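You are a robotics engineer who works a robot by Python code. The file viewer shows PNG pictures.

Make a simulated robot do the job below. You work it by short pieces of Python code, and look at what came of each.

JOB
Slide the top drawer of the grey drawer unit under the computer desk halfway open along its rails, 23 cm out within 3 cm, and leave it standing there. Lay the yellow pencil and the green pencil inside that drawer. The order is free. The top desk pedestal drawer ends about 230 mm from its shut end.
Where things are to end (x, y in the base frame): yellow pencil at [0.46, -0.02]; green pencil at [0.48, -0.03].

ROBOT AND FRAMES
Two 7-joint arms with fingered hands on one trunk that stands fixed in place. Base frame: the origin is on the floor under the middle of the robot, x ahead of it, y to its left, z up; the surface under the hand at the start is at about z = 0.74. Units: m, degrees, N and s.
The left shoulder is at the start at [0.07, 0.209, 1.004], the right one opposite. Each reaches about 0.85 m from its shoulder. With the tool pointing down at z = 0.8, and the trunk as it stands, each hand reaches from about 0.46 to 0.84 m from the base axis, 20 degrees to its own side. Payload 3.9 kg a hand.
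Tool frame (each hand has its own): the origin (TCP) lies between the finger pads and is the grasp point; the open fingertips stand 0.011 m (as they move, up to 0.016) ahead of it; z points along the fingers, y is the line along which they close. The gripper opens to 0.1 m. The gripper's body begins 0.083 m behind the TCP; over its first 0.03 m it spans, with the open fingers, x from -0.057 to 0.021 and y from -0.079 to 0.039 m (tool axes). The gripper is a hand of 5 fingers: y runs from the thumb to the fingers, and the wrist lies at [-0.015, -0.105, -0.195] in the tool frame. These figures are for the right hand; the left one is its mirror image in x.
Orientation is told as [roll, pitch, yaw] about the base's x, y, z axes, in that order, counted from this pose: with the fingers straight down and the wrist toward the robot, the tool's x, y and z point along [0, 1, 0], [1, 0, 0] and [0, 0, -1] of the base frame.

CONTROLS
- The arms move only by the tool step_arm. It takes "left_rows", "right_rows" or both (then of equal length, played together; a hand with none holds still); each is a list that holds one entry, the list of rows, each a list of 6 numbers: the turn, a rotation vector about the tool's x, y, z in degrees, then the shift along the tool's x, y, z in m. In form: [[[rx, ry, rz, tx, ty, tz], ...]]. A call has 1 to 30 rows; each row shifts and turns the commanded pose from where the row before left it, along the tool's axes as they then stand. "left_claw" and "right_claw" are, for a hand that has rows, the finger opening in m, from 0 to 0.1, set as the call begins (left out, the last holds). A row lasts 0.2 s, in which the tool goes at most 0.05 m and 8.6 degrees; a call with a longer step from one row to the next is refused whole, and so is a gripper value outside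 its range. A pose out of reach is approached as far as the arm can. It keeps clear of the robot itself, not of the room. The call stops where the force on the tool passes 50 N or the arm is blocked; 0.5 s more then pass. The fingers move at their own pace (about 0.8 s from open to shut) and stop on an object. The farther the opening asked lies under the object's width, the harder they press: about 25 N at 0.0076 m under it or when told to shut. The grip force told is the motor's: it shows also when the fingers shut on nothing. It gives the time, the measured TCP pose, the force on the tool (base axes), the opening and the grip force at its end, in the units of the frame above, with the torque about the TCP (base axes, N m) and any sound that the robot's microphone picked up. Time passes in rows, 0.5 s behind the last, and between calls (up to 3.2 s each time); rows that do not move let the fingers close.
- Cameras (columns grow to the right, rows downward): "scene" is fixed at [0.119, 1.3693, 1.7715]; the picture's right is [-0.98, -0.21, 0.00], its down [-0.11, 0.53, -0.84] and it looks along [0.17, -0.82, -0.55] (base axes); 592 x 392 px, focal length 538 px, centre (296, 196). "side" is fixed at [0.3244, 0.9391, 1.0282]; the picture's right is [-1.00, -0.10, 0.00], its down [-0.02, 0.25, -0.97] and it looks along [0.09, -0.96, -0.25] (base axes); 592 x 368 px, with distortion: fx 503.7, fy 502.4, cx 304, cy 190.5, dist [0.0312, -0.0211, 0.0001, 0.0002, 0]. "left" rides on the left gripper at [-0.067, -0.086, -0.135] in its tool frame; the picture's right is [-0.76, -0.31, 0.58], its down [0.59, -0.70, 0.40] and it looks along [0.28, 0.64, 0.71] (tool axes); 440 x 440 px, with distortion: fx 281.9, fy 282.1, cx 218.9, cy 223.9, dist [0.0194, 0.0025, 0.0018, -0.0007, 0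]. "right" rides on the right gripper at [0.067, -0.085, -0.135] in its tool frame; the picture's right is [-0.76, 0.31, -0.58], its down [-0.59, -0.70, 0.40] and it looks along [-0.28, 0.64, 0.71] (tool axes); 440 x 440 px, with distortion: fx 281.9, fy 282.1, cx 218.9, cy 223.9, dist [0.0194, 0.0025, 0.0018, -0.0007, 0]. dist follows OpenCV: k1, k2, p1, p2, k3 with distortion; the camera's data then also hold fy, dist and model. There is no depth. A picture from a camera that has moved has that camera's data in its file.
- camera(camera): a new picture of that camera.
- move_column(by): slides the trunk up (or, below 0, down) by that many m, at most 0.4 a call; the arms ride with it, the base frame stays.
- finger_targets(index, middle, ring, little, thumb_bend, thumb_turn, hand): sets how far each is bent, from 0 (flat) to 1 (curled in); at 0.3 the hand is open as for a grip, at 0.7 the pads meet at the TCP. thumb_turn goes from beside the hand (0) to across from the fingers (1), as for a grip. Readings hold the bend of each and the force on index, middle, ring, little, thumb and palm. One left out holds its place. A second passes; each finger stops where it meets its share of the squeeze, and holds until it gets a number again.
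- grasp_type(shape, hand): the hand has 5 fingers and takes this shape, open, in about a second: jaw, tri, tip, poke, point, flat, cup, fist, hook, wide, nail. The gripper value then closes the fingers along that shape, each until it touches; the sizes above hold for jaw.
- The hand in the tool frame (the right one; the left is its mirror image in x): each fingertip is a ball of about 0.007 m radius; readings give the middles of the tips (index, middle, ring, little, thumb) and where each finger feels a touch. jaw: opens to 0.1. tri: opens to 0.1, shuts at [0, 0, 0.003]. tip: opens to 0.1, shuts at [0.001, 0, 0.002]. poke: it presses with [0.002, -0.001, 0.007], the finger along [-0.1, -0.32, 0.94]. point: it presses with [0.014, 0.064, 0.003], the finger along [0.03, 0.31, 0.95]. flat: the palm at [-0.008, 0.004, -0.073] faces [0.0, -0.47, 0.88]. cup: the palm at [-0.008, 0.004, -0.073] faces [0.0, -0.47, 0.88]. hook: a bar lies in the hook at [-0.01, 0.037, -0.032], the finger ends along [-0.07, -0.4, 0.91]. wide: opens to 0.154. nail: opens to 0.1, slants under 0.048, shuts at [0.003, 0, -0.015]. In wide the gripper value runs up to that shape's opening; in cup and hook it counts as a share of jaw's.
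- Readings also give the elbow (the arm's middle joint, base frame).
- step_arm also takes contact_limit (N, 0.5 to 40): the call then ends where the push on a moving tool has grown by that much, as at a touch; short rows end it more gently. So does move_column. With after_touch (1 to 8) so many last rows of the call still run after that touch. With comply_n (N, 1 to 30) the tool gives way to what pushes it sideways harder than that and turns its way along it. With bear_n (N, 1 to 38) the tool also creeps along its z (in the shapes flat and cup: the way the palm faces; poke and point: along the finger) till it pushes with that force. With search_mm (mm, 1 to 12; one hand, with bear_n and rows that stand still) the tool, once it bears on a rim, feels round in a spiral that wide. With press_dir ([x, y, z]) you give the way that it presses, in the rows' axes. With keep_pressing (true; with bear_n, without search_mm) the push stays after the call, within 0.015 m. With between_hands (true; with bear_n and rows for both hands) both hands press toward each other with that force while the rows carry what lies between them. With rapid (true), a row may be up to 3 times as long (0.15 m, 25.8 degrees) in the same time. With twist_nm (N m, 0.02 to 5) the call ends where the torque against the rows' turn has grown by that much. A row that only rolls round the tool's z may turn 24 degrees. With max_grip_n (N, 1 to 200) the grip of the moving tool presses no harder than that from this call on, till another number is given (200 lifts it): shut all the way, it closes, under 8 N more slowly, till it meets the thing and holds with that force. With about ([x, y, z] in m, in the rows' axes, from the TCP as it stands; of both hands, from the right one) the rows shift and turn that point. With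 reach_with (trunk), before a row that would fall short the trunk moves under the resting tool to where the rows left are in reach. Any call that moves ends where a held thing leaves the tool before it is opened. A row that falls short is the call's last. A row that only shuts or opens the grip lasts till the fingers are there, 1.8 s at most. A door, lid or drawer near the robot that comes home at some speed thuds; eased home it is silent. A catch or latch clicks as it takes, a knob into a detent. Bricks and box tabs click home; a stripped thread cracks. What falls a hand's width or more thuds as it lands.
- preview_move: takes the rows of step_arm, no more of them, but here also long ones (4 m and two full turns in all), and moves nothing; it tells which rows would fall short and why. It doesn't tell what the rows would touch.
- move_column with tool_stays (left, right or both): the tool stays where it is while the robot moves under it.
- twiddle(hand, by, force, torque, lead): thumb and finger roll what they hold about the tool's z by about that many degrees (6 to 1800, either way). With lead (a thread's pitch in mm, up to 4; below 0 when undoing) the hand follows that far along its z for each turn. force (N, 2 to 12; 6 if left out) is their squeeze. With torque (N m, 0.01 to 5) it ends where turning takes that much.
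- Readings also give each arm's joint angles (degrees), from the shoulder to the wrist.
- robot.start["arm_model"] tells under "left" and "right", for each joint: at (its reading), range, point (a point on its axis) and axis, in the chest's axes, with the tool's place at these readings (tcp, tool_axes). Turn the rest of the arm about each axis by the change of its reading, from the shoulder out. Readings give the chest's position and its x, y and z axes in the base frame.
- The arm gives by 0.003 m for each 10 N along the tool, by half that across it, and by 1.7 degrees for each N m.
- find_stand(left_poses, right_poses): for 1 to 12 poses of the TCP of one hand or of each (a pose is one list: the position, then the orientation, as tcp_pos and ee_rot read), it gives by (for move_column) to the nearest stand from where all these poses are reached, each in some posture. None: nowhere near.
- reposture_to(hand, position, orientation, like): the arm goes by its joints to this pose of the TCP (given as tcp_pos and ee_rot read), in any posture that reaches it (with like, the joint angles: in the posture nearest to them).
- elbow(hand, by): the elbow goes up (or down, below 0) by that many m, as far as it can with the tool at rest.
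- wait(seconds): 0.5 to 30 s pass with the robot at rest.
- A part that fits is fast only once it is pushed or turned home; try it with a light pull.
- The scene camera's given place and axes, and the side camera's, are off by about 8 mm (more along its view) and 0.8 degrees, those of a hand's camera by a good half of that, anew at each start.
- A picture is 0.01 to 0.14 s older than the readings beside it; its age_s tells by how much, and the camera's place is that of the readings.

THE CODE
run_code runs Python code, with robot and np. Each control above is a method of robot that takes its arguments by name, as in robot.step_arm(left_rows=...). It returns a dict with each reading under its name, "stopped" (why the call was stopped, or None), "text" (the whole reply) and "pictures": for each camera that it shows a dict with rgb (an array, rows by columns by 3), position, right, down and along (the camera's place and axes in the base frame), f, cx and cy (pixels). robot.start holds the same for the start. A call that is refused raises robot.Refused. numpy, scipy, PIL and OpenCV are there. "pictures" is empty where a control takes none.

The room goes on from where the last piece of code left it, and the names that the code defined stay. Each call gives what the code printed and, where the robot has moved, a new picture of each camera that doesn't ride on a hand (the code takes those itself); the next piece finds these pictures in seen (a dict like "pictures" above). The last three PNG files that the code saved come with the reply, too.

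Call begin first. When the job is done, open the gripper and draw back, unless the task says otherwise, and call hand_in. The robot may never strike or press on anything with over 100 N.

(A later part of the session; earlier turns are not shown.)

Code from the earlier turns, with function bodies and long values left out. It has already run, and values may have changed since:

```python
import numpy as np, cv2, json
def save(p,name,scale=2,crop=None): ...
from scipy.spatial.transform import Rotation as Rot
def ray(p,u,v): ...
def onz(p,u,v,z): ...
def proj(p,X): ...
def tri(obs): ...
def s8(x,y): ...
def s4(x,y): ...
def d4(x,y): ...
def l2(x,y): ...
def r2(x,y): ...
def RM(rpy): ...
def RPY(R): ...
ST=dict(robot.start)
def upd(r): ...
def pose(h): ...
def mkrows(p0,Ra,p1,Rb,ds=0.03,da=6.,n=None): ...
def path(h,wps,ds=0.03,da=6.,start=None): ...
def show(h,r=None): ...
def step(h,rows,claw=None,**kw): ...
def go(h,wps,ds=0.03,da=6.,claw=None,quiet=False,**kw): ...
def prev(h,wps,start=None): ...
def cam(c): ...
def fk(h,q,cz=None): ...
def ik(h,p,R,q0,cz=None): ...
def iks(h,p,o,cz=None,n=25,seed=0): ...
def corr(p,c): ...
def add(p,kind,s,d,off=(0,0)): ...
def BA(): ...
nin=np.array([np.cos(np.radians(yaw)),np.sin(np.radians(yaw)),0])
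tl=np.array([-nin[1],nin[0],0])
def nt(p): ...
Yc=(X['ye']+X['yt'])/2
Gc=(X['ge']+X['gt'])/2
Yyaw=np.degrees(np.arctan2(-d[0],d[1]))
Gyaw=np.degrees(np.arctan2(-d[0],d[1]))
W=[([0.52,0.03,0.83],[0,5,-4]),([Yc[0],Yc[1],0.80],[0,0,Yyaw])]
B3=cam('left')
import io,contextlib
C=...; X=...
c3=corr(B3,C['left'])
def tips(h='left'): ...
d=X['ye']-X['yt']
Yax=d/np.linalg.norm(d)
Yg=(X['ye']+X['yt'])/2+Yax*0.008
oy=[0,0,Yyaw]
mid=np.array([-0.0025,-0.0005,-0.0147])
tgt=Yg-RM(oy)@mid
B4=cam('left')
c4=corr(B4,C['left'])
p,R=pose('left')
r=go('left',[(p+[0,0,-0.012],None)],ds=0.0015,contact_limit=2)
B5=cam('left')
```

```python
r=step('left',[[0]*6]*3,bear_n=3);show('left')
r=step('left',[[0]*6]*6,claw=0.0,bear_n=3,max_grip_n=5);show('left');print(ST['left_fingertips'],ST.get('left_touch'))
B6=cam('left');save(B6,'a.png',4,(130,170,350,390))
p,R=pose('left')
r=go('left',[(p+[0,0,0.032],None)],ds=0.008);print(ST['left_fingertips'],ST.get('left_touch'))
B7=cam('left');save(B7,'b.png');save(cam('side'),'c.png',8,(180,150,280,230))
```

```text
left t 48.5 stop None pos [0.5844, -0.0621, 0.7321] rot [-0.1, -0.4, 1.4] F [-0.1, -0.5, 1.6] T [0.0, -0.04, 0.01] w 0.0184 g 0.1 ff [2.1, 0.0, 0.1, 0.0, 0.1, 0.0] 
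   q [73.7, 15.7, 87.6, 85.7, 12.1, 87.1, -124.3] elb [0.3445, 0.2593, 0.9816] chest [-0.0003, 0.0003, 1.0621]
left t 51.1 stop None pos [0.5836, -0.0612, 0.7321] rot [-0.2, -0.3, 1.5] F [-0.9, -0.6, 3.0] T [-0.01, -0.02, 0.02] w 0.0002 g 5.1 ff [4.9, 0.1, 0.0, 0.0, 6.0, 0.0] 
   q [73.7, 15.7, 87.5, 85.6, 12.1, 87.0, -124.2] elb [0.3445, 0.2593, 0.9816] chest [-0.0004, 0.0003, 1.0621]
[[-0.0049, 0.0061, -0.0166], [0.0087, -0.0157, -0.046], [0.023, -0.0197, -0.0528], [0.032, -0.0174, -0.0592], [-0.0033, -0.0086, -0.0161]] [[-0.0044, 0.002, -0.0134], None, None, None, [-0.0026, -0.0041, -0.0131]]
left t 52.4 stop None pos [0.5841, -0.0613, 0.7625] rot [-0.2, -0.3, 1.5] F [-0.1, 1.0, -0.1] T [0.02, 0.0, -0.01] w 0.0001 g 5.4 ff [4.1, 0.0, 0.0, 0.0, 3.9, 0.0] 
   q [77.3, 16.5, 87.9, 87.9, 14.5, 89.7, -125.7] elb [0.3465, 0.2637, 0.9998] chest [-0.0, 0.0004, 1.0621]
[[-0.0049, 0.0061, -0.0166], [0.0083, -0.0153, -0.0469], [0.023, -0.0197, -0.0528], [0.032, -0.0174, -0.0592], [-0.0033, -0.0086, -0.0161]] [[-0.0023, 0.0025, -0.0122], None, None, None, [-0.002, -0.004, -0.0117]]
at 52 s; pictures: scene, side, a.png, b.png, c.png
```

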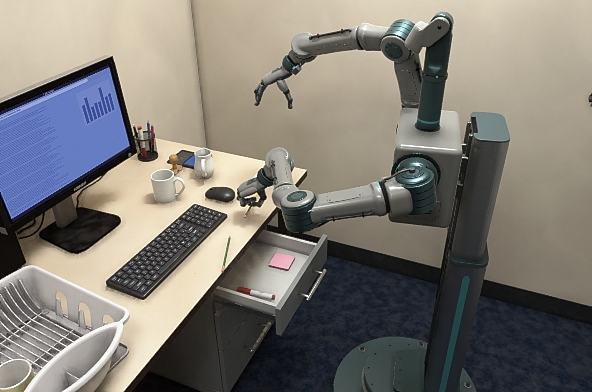

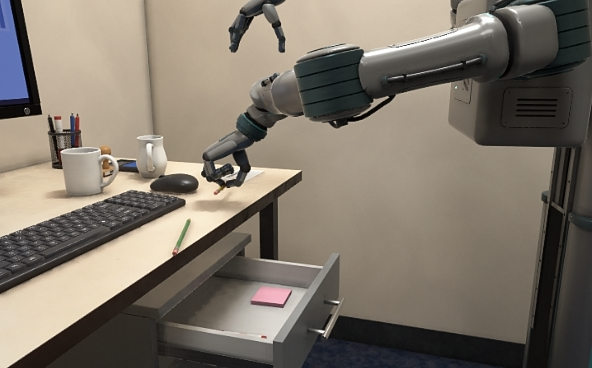

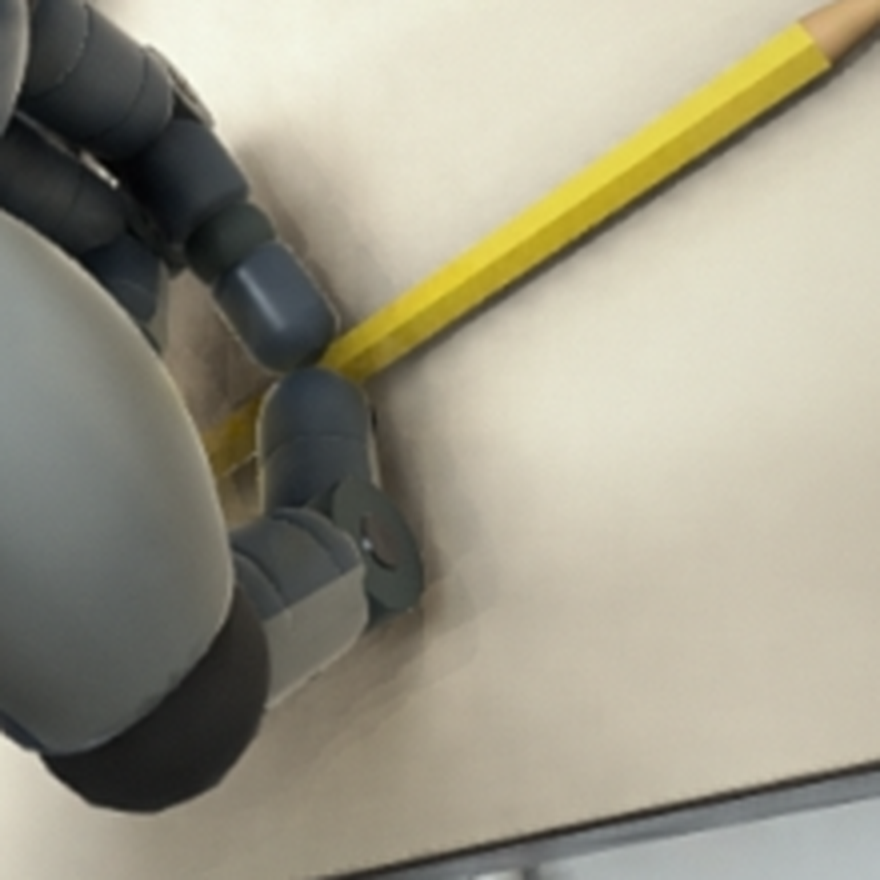

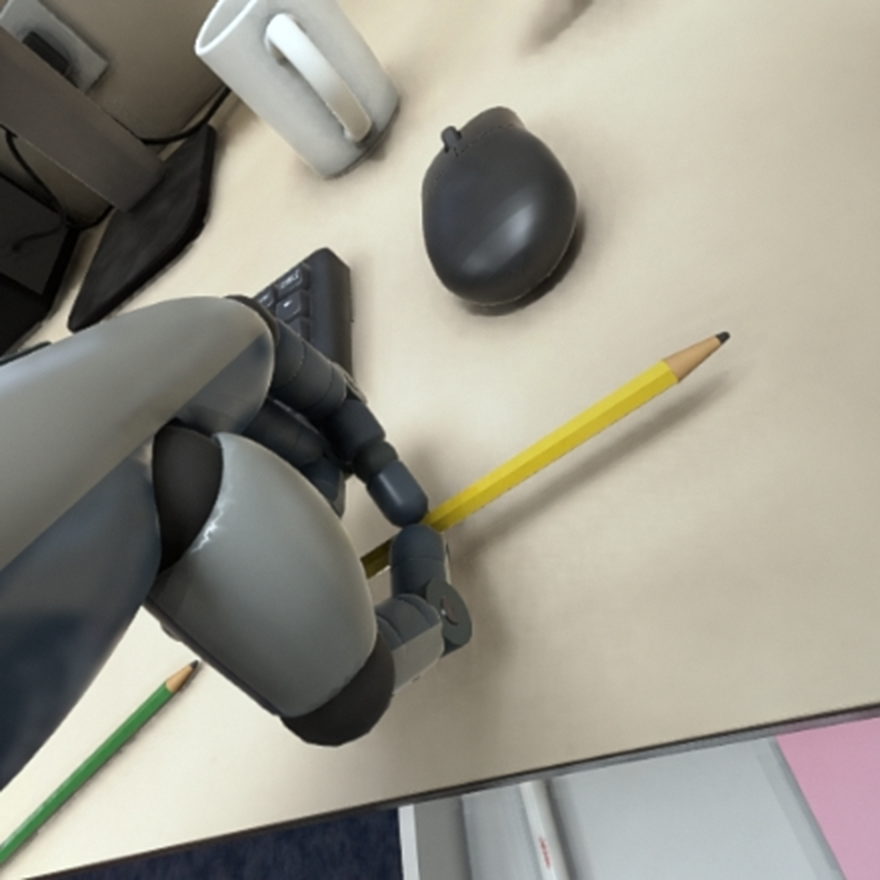

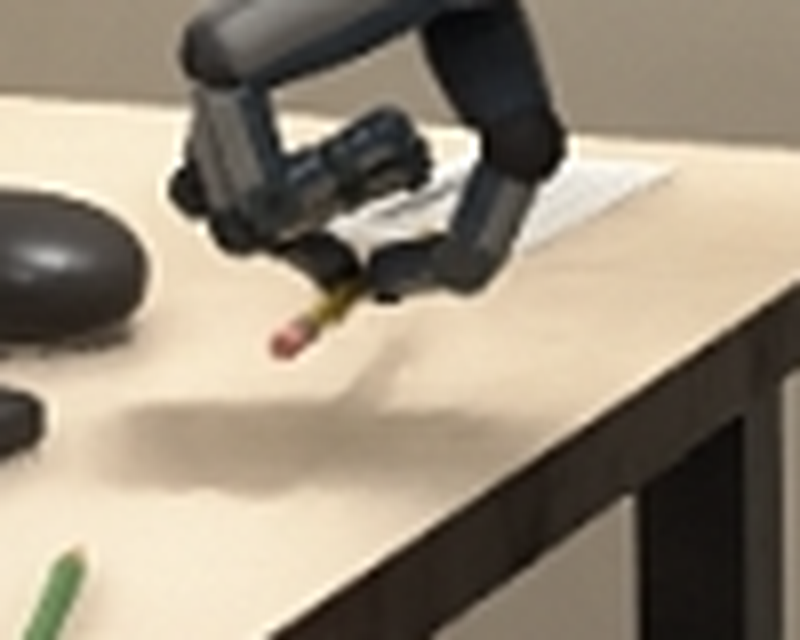

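```python
def inhand(P,uv,pin,L):
    p,R=pose('left');o,w=ray(corr(P,C['left']),uv[0]/2-.5,uv[1]/2-.5)
    o=R.T@(o-p);w=R.T@w
    b=(o-pin)@w;c=(o-pin)@(o-pin)-L*L
    return [o+w*(-b+s*np.sqrt(max(b*b-c,0))) for s in (-1,1)], o,w
pin=np.array([-0.004,-0.001,-0.0105])
sol,o,w=inhand(B7,(729,336),pin,0.096);print(sol,o+w*(pin[2]-o[2])/w[2])
def ntv(a,b,z): return a*nin+b*tl+np.array([0,0,z])
od=[0,12,-33.0];Rd=RM(od)
def tcp_for(pt,o): return np.array(pt)-RM(o)@pin
p,R=pose('left')
W=[(p+[0,0,0.025],None),(tcp_for(ntv(0.44,0.08,0.80),[0,5,-25]),[0,5,-25]),(tcp_for(ntv(0.44,0.08,0.66),od),od),(tcp_for(ntv(0.465,0.08,0.60),od),od),(tcp_for(ntv(0.46,0.08,0.492),od),od)]
r=prev('left',W)
go('left',W[:2],ds=0.012,da=3)
B8=cam('left');save(B8,'a.png')
```

```text
[array([-0.0862, -0.0335, -0.0479]), array([-0.0989,  0.0013,  0.004 ])] [-0.0953 -0.0084 -0.0105]
8 every row is in reach
left fingertips at the last pose, as now bent (base frame): [[0.472, -0.021, 0.497], [0.468, -0.003, 0.531], [0.474, 0.011, 0.537], [0.481, 0.017, 0.544], [0.461, -0.012, 0.499]]
left t 56.1 stop None pos [0.4486, -0.0075, 0.7899] rot [-0.1, 4.9, -25.0] F [0.2, 0.1, 0.0] T [0.0, -0.02, -0.01] w 0.0001 g 5.5 ff [3.9, 0.0, 0.0, 0.0, 4.0, 0.1] 
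   q [78.7, 40.4, 88.7, 122.9, 25.3, 84.6, -141.2] elb [0.3016, 0.3751, 1.015] chest [-0.0001, -0.0, 1.0603]
at 56 s; pictures: scene, side, a.png
```

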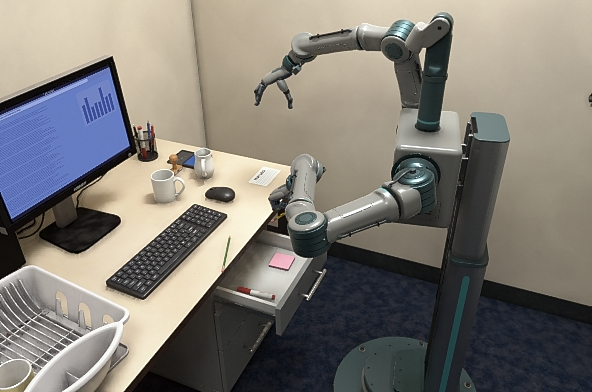

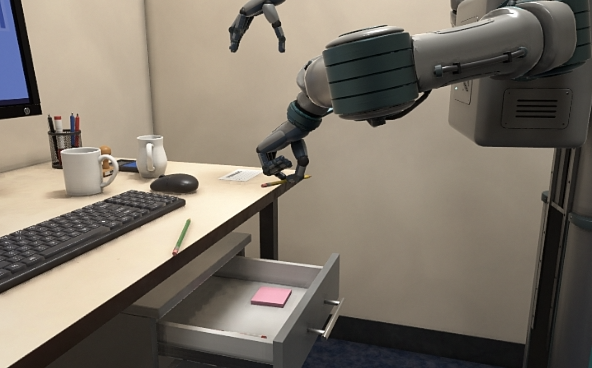

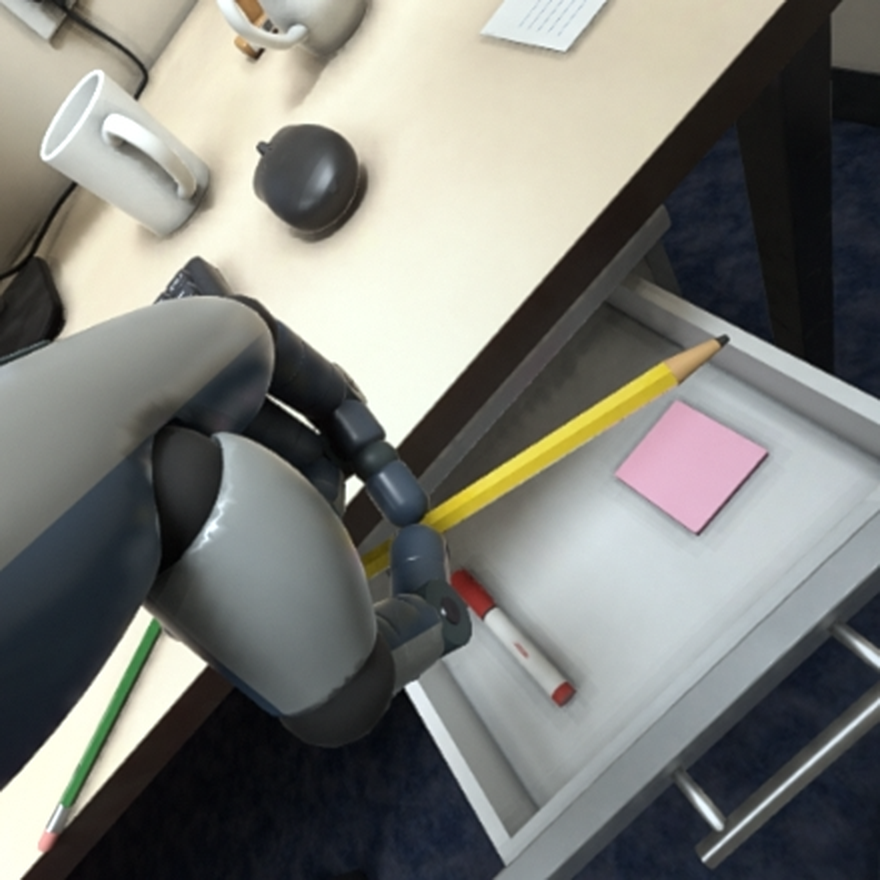

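```python
od=[0,12,-36.0]
go('left',[(tcp_for(ntv(0.44,0.08,0.66),od),od),(tcp_for(ntv(0.468,0.08,0.58),od),od)],ds=0.012,da=3)
B9=cam('left');save(B9,'a.png');Sd=cam('side');Sc=cam('scene')
save(Sd,'b.png',5,(190,180,360,350));save(Sc,'c.png',8,(220,210,340,330))
```

```text
left t 60.7 stop None pos [0.4749, -0.017, 0.569] rot [0.0, 11.7, -36.2] F [-0.3, -0.3, -0.3] T [0.02, 0.0, -0.03] w 0.0001 g 5.2 ff [4.1, 0.1, 0.0, 0.0, 4.3, 0.0] 
   q [58.7, 26.6, 81.9, 88.2, 27.6, 56.7, -152.4] elb [0.2973, 0.311, 0.9175] chest [-0.0007, 0.0002, 1.0608]
at 61 s; pictures: scene, side, a.png, b.png, c.png
```

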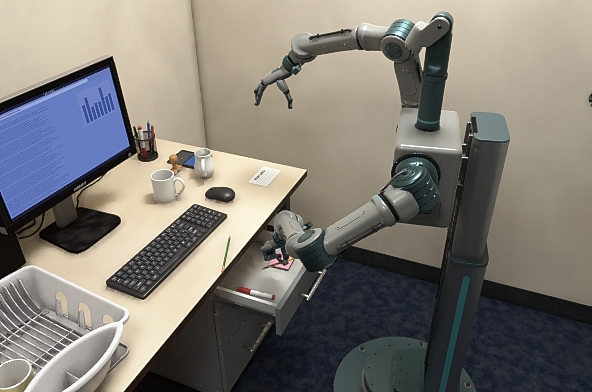

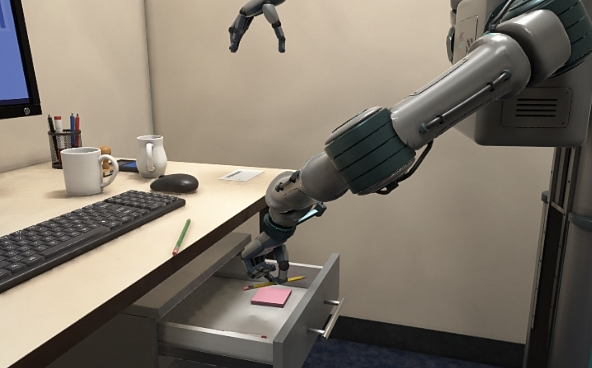

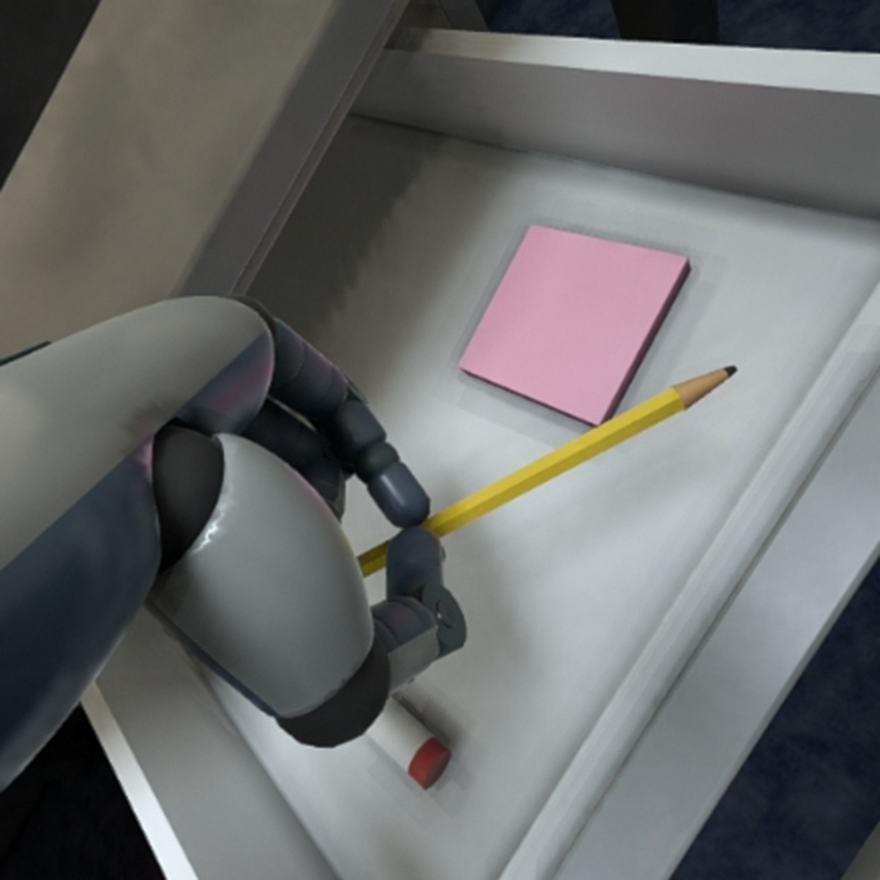

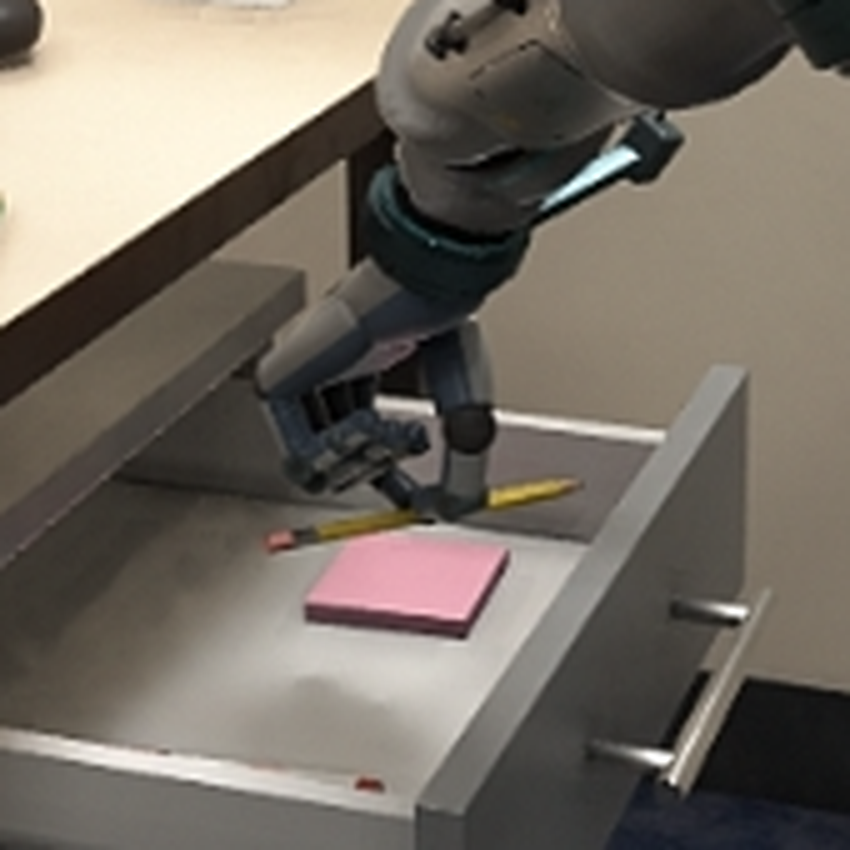

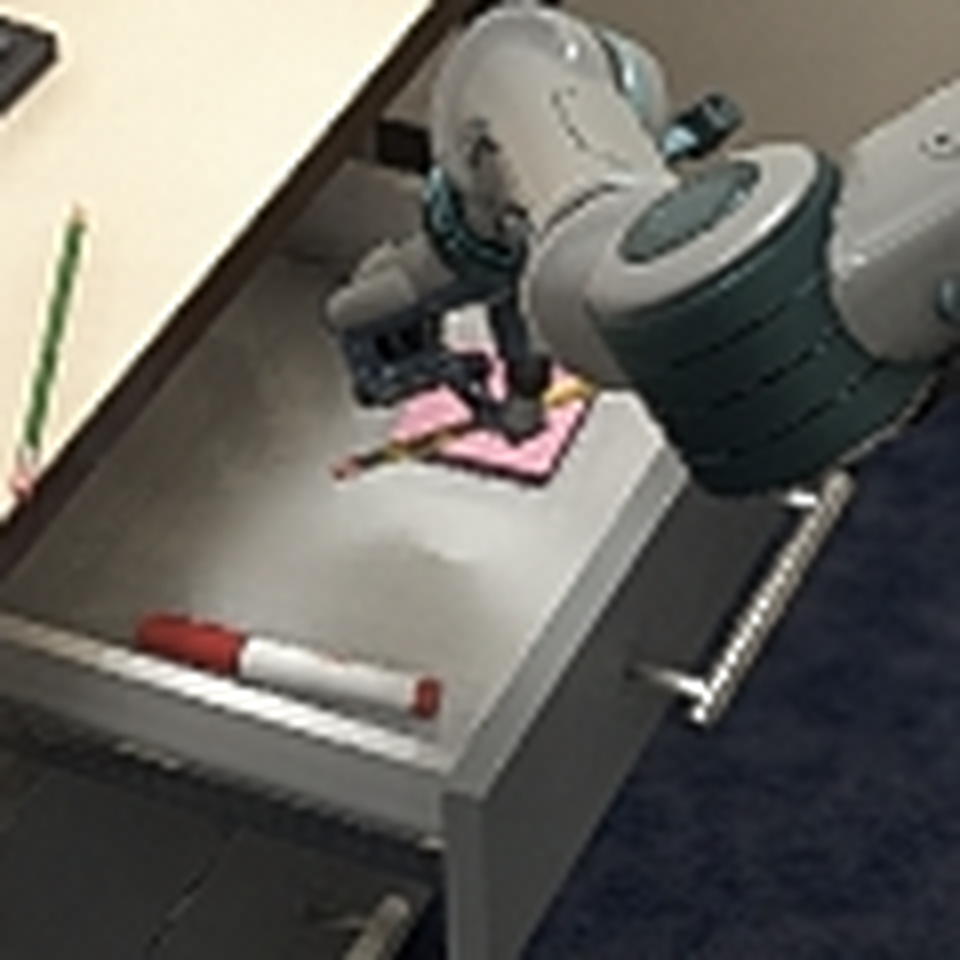

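```python
add(B9,'left',2,dict(pa=(459,364),pb=(531,225),pc=(688,257),pd=(598,425),m2=(431,764)))
with contextlib.redirect_stdout(io.StringIO()): C,X=BA()
for k in ('pa','pb','pc','pd','m1','m2'): print(k,nt(X[k]))
cS=corr(Sd,C['side']);cC=corr(Sc,C['scene']);c9=corr(B9,C['left'])
T,e=tri([(cS,190+584/5-.5,180+484/5-.5),(c9,735/2-.5,369/2-.5)]);print('tip',nt(T),e)
E,e=tri([(cS,190+268/5-.5,180+543/5-.5),(cC,220+336/8-.5,210+471/8-.5)]);print('er',nt(E),e)
p,R=pose('left');print('pinch',nt(p+R@pin),R.T@(T-p),R.T@(E-p),ST['left_fingertips'],ST['left_touch'])
for u,v in ((500,878),(878,272)): print('wall top inner',nt(onz(c9,u/2-.5,v/2-.5,0.545)))
```

```text
pa [0.5465 0.0198 0.4961]
pb [ 0.5538 -0.0563  0.4945]
pc [ 0.4763 -0.0608  0.4972]
pd [0.4711 0.0144 0.4964]
m1 [0.5894 0.1757 0.4932]
m2 [0.4542 0.1649 0.4981]
tip [ 0.4225 -0.0059  0.5607] [0.0003928023078470105, 0.0003928023078471253]
er [0.5067 0.1454 0.589 ] [0.0001649310501539188, 0.00016493105015398638]
pinch [0.4675 0.078  0.5795] [-0.099  -0.0037  0.0092] [ 0.0735  0.005  -0.0215] [[-0.0044, 0.0058, -0.0161], [0.0083, -0.0153, -0.0469], [0.023, -0.0197, -0.0528], [0.032, -0.0174, -0.0592], [-0.001, -0.0093, -0.015]] [[-0.0015, 0.0027, -0.0101], None, None, None, [-0.0002, -0.0034, -0.0094]]
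wall top inner [0.406  0.1455 0.545 ]
wall top inner [ 0.4089 -0.0481  0.545 ]
at 61 s; pictures: none, as the robot has not moved
```

```python
def place_pose(T,E,center,theta,tilt=0.,pitch=None):
    p,R=pose('left');Tt=R.T@(T-p);Et=R.T@(E-p)
    a=(E-T)/np.linalg.norm(E-T)
    # first level about the horizontal normal, then yaw
    hz=np.array([a[0],a[1],0]);hz/=np.linalg.norm(hz)
    el=np.arcsin(a[2]);ax=np.cross(hz,[0,0,1])
    R1=Rot.from_rotvec(-ax*(el-np.radians(tilt))).as_matrix()
    want=np.sin(np.radians(theta))*nin+np.cos(np.radians(theta))*tl
    dy=np.arctan2(np.cross(hz,want)[2],hz@want)
    Rn=Rot.from_rotvec([0,0,dy]).as_matrix()@R1@R
    return center-Rn@((Tt+Et)/2),Rn
pp,Rn=place_pose(T,E,ntv(0.457,0.070,0.512),21,tilt=1.5)
print(pp,RPY(Rn))
go('left',[(pp+[0.004,0,0.04],Rn)],ds=0.01,da=3)
r=go('left',[(pp,Rn)],ds=0.008,contact_limit=2.5)
B10=cam('left');save(B10,'a.png');Sd=cam('side');Sc=cam('scene')
save(Sd,'b.png',6,(200,220,350,350));save(Sc,'c.png',8,(220,210,340,330))
```

```text
[ 0.4654 -0.0152  0.5045] [ -7.9395  12.2536 -29.7544]
left t 61.7 stop None pos [0.47, -0.0136, 0.5435] rot [-7.7, 12.5, -29.9] F [0.7, 0.0, -0.1] T [-0.01, 0.01, -0.03] w 0.0001 g 5.1 ff [4.6, 0.1, 0.1, 0.0, 4.5, 0.1] 
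   q [53.8, 27.6, 84.9, 84.2, 32.1, 50.7, -147.7] elb [0.2867, 0.3185, 0.9001] chest [-0.0006, 0.0003, 1.0607]
left t 63.7 stop None pos [0.4646, -0.0162, 0.5054] rot [-8.0, 12.3, -29.5] F [-0.7, -0.2, -0.4] T [0.0, 0.03, 0.03] w 0.0001 g 5.0 ff [4.6, 0.1, 0.1, 0.1, 4.6, 0.2] 
   q [49.4, 24.5, 85.4, 77.3, 30.9, 45.6, -147.0] elb [0.2792, 0.3017, 0.881] chest [0.0006, 0.0008, 1.0626]
at 64 s; pictures: scene, side, a.png, b.png, c.png
```

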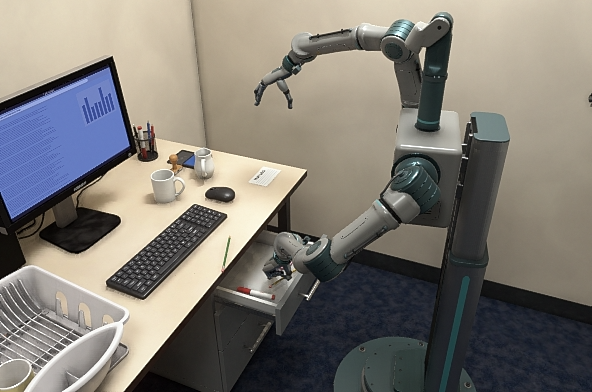

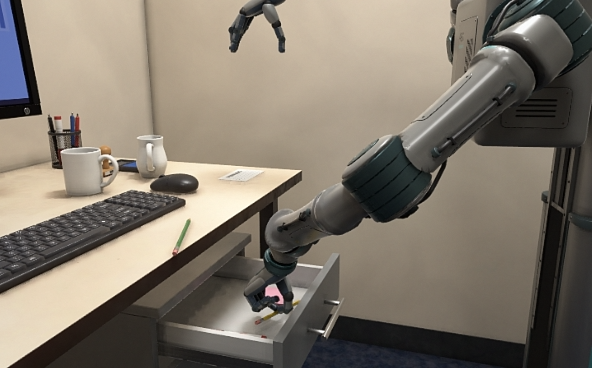

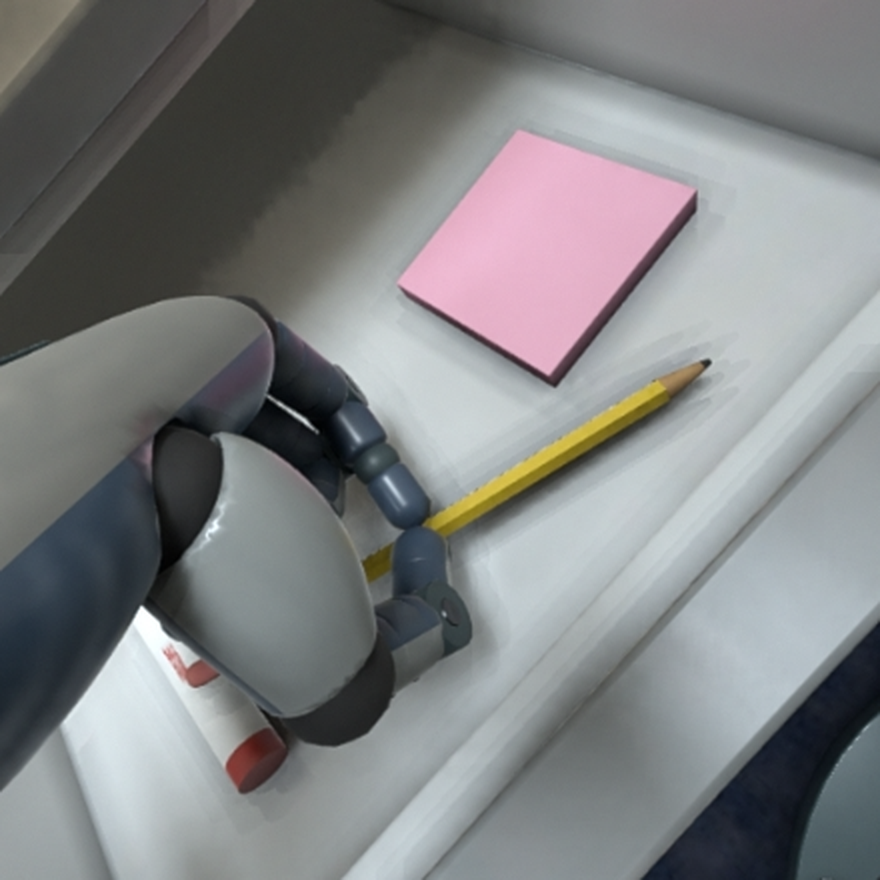

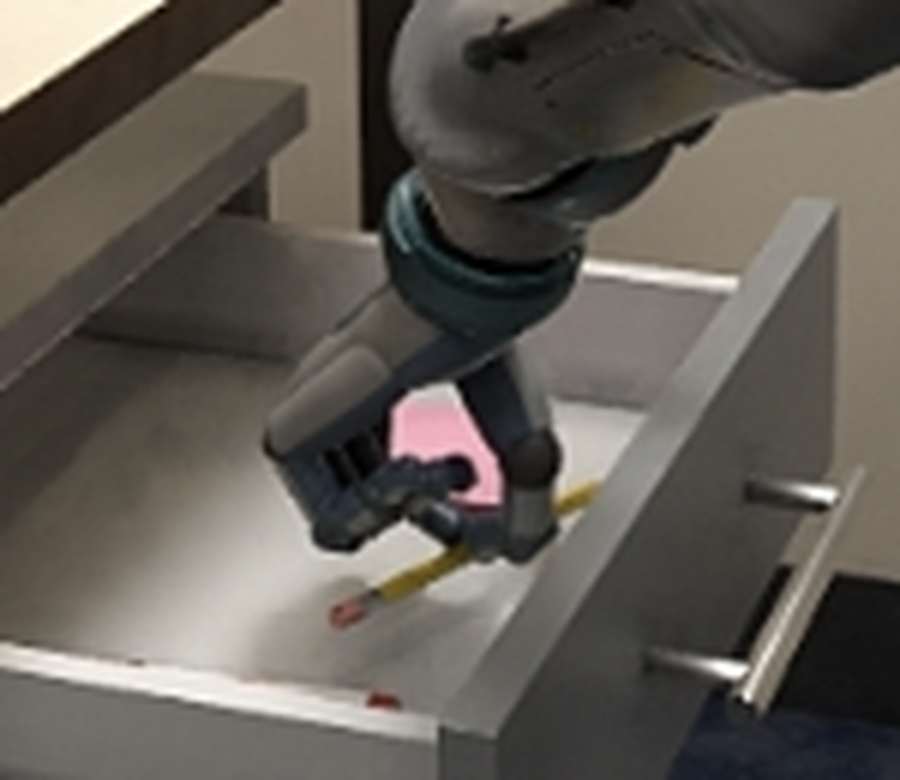

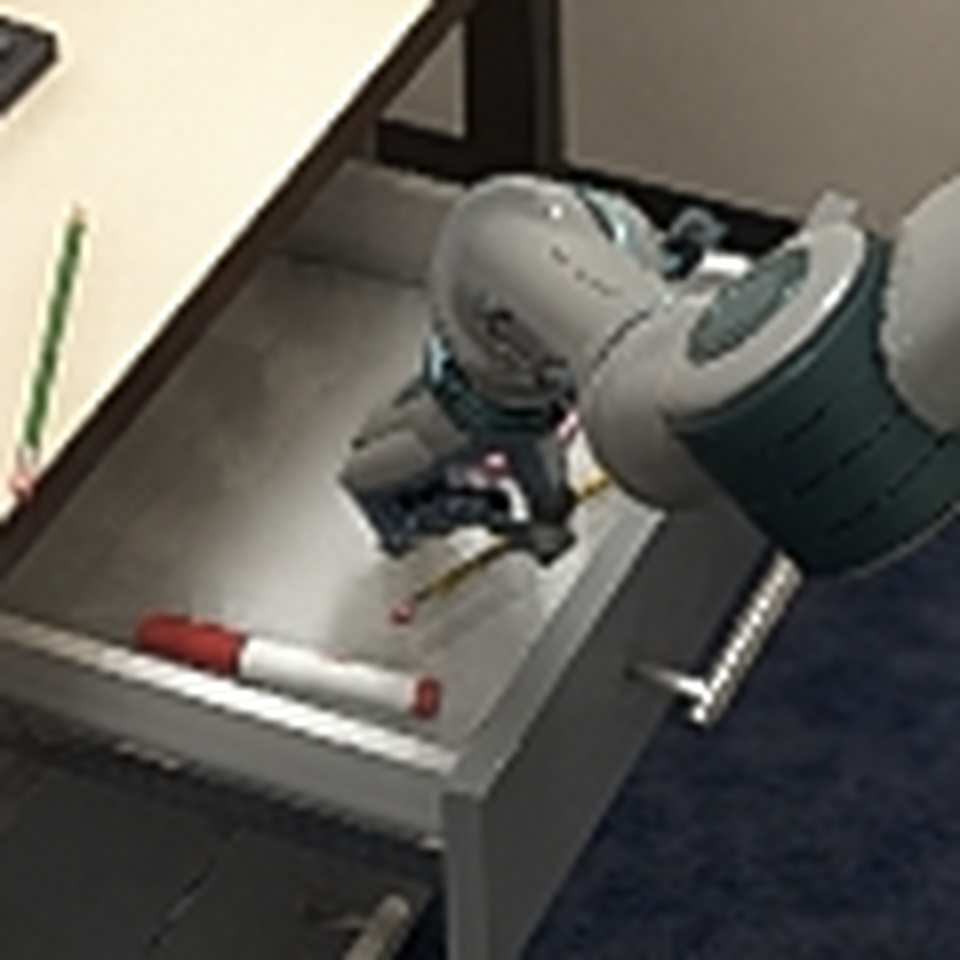

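```python
cS=corr(Sd,C['side']);cC=corr(Sc,C['scene']);c10=corr(B10,C['left'])
E,e=tri([(cS,200+336/6-.5,220+618/6-.5),(cC,220+399/8-.5,210+616/8-.5),(c10,192/2-.5,679/2-.5)]);print('er',nt(E),e)
p,R=pose('left');pc_=p+R@pin;print('pinch',nt(pc_))
o,w=ray(c10,709/2-.5,362/2-.5);b=(o-E)@w;c=(o-E)@(o-E)-0.175**2
T=o+w*(-b+np.sqrt(b*b-c));print('tip',nt(T))
for u,v in ((258,762),(190,700)): print('marker',nt(onz(c10,u/2-.5,v/2-.5,0.496)))
print('pad low corner',[nt(onz(c10,555/2-.5,387/2-.5,z)) for z in (0.483,0.487)],nt(onz(c10,551/2-.5,377/2-.5,0.4964)))
```

```text
er [0.4773 0.1527 0.5234] [0.0010811825815023291, 0.0010185097527907305, 0.00042536035210697927]
pinch [0.4584 0.078  0.5163]
tip [ 0.4357 -0.0153  0.4973]
marker [0.4555 0.1662 0.496 ]
marker [0.4893 0.1774 0.496 ]
pad low corner [array([0.4732, 0.0136, 0.483 ]), array([0.4713, 0.0144, 0.487 ])] [0.4702 0.0146 0.4964]
at 64 s; pictures: none, as the robot has not moved
```

```python
p,R=pose('left')
Rn=Rot.from_rotvec([0,0,np.radians(-6)]).as_matrix()@R
tp=ntv(0.460,0.076,0.513)
go('left',[(tp-Rn@pin,Rn)],ds=0.004,da=2)
p,R=pose('left')
r=go('left',[(p+[0,0,-0.028],None)],ds=0.002,contact_limit=1.5)
p,R=pose('left');print('pinch',nt(p+R@pin),ST['left_touch'])
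B11=cam('left');save(B11,'a.png');Sd=cam('side');Sc=cam('scene')
save(Sd,'b.png',6,(200,220,350,350));save(Sc,'c.png',8,(220,210,340,330))
```

```text
left t 64.6 stop None pos [0.4668, -0.0161, 0.5019] rot [-8.0, 12.2, -35.6] F [1.2, -0.2, -0.5] T [0.03, 0.01, -0.03] w 0.0001 g 5.2 ff [4.0, 0.0, 0.1, 0.1, 4.2, 0.0] 
   q [51.0, 23.5, 83.5, 74.9, 38.2, 42.6, -155.6] elb [0.2831, 0.2948, 0.8854] chest [0.0005, 0.0008, 1.0626]
left t 67.2 stop stopped in row 11 (left hand): the force on the tool changed by as much as was asked; the commanded pose now lies on the row's line, as far along as the tool got pos [0.4668, -0.0182, 0.4843] rot [-8.1, 12.4, -35.5] F [-0.7, 0.3, 0.7] T [0.01, 0.0, 0.02] w 0.0001 g 5.1 ff [4.8, 0.0, 0.1, 0.0, 4.6, 0.0] 
   q [51.9, 21.0, 79.6, 70.6, 41.0, 38.3, -153.6] elb [0.2898, 0.2824, 0.8873] chest [0.0004, 0.0007, 1.0629]
pinch [0.4607 0.0764 0.4952] [[-0.0008, 0.0025, -0.0107], None, None, None, [-0.0007, -0.0042, -0.0099]]
at 67 s; pictures: scene, side, a.png, b.png, c.png
```

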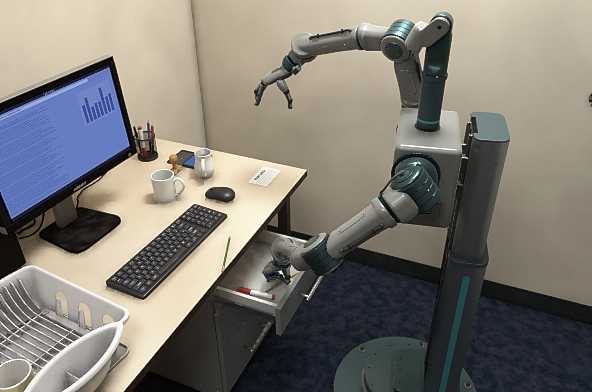

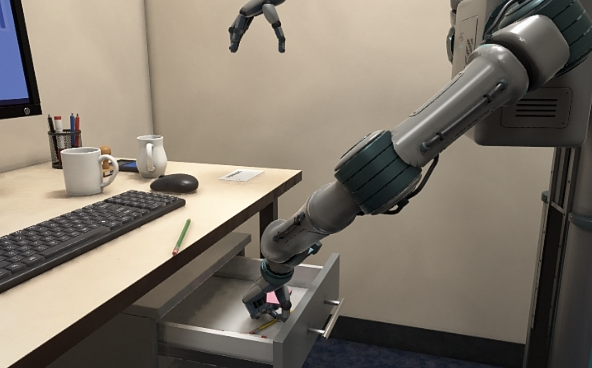

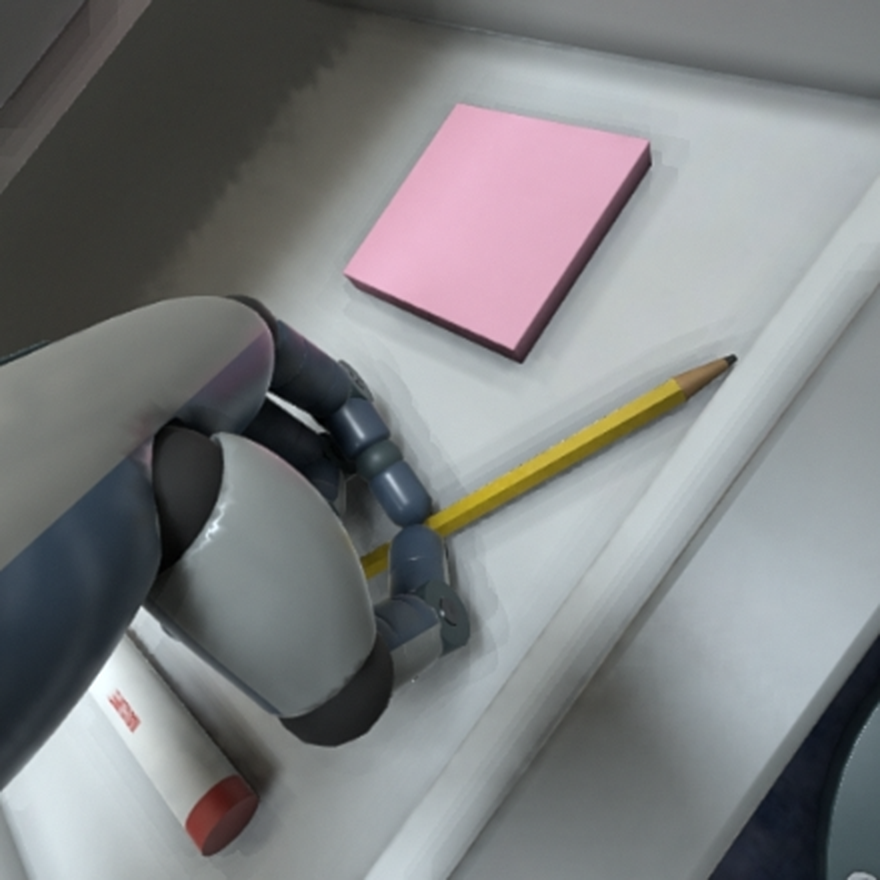

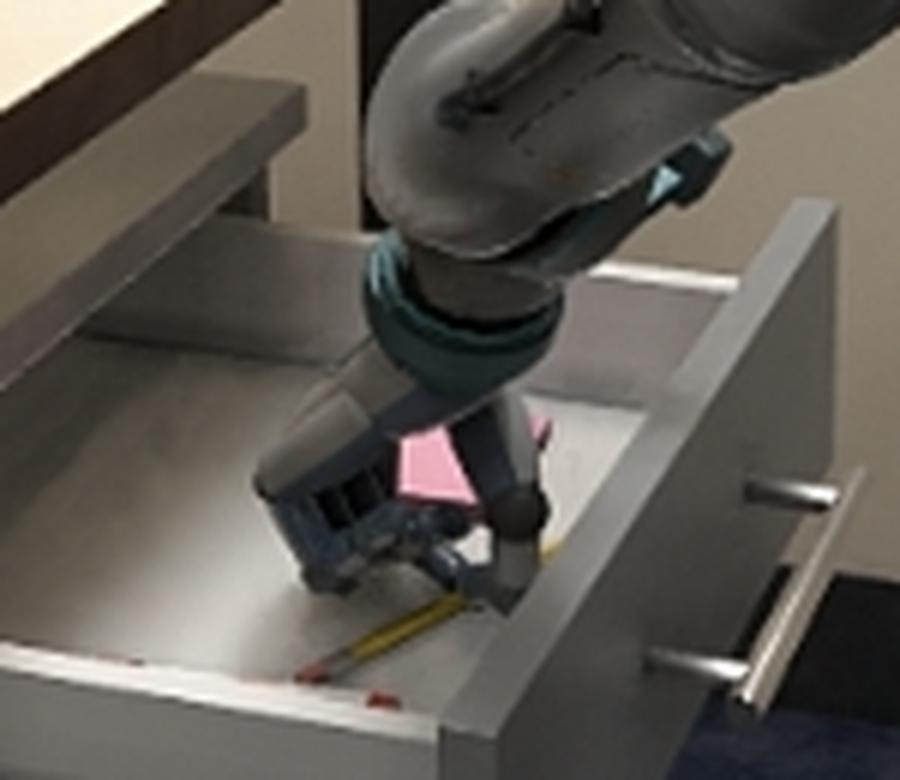

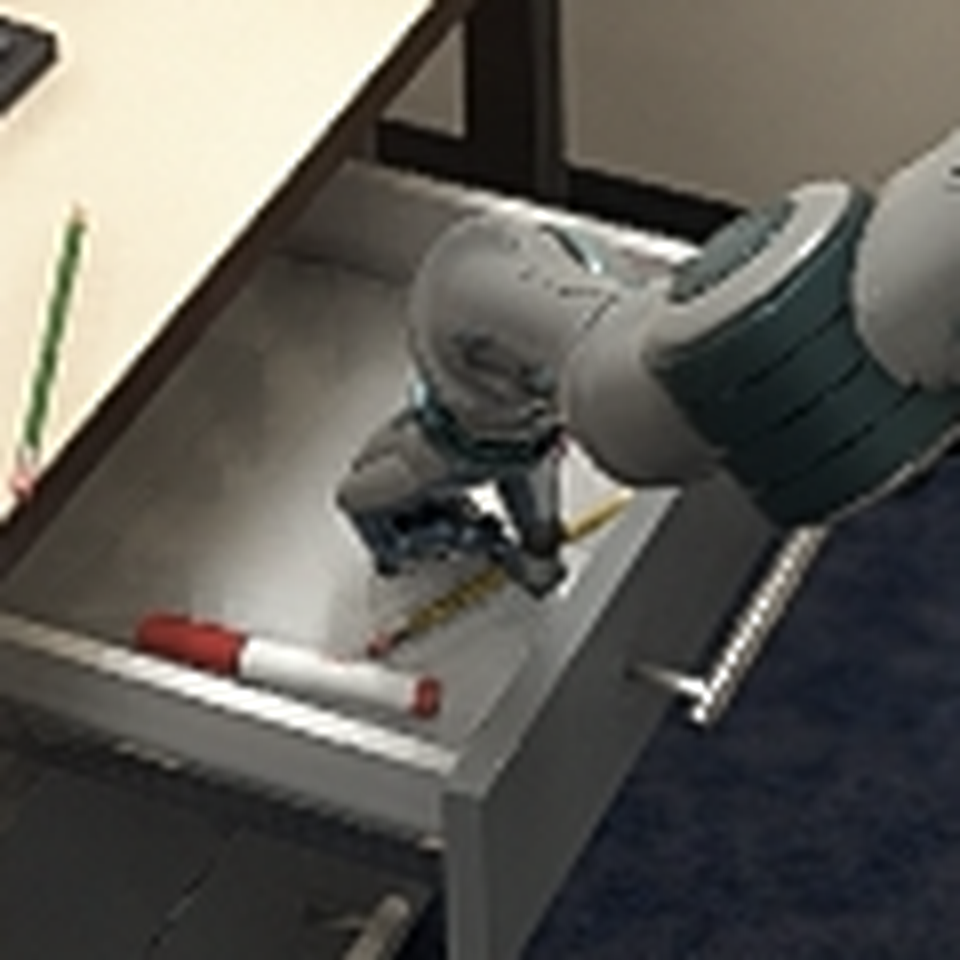

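```python
p,R=pose('left')
rows=path('left',[(p+[0,0,0.0007],None)])+[[0]*6]*4
r=step('left',rows,claw=0.012);show('left');print(ST['left_fingertips'])
B12=cam('left');save(B12,'a.png')
p,R=pose('left')
go('left',[(p+[0,0,0.02],None)],ds=0.004,contact_limit=3)
p,R=pose('left')
go('left',[(p+[0,0,0.07],None)],ds=0.012)
B13=cam('left');save(B13,'b.png');Sc=cam('scene');save(Sc,'c.png',8,(220,210,340,330))
```

```text
left t 69.0 stop None pos [0.4657, -0.0176, 0.4851] rot [-8.0, 12.3, -35.6] F [-1.0, -0.1, -0.2] T [-0.01, 0.01, -0.02] w 0.0127 g 0.0 ff [0.0, 0.0, 0.0, 0.0, 0.0, 0.0] 
   q [52.0, 21.1, 79.6, 70.9, 40.9, 38.4, -153.5] elb [0.2865, 0.2872, 0.8866] chest [0.0005, 0.0008, 1.063]
[[-0.0038, 0.0138, -0.0152], [0.0085, -0.012, -0.0319], [0.024, -0.0171, -0.0402], [0.0328, -0.0161, -0.0495], [-0.0038, -0.0134, -0.0152]]
left t 70.3 stop None pos [0.4669, -0.0174, 0.5065] rot [-7.9, 12.2, -35.5] F [0.0, -0.6, -0.7] T [0.02, -0.02, -0.02] w 0.0127 g 0.0 ff [0.0, 0.1, 0.0, 0.0, 0.1, 0.0] 
   q [54.3, 23.2, 79.1, 75.5, 40.0, 40.8, -152.1] elb [0.2928, 0.2937, 0.8947] chest [0.0005, 0.0008, 1.063]
left t 72.0 stop None pos [0.4678, -0.0169, 0.576] rot [-7.9, 12.2, -35.5] F [-0.3, 0.6, 0.4] T [-0.01, -0.02, 0.01] w 0.0127 g 0.0 ff [0.1, 0.0, 0.0, 0.0, 0.0, 0.0] 
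   q [61.8, 29.3, 79.0, 89.0, 39.5, 49.1, -150.5] elb [0.2998, 0.3256, 0.9307] chest [0.0005, 0.0008, 1.0631]
at 72 s; pictures: scene, side, a.png, b.png, c.png
```

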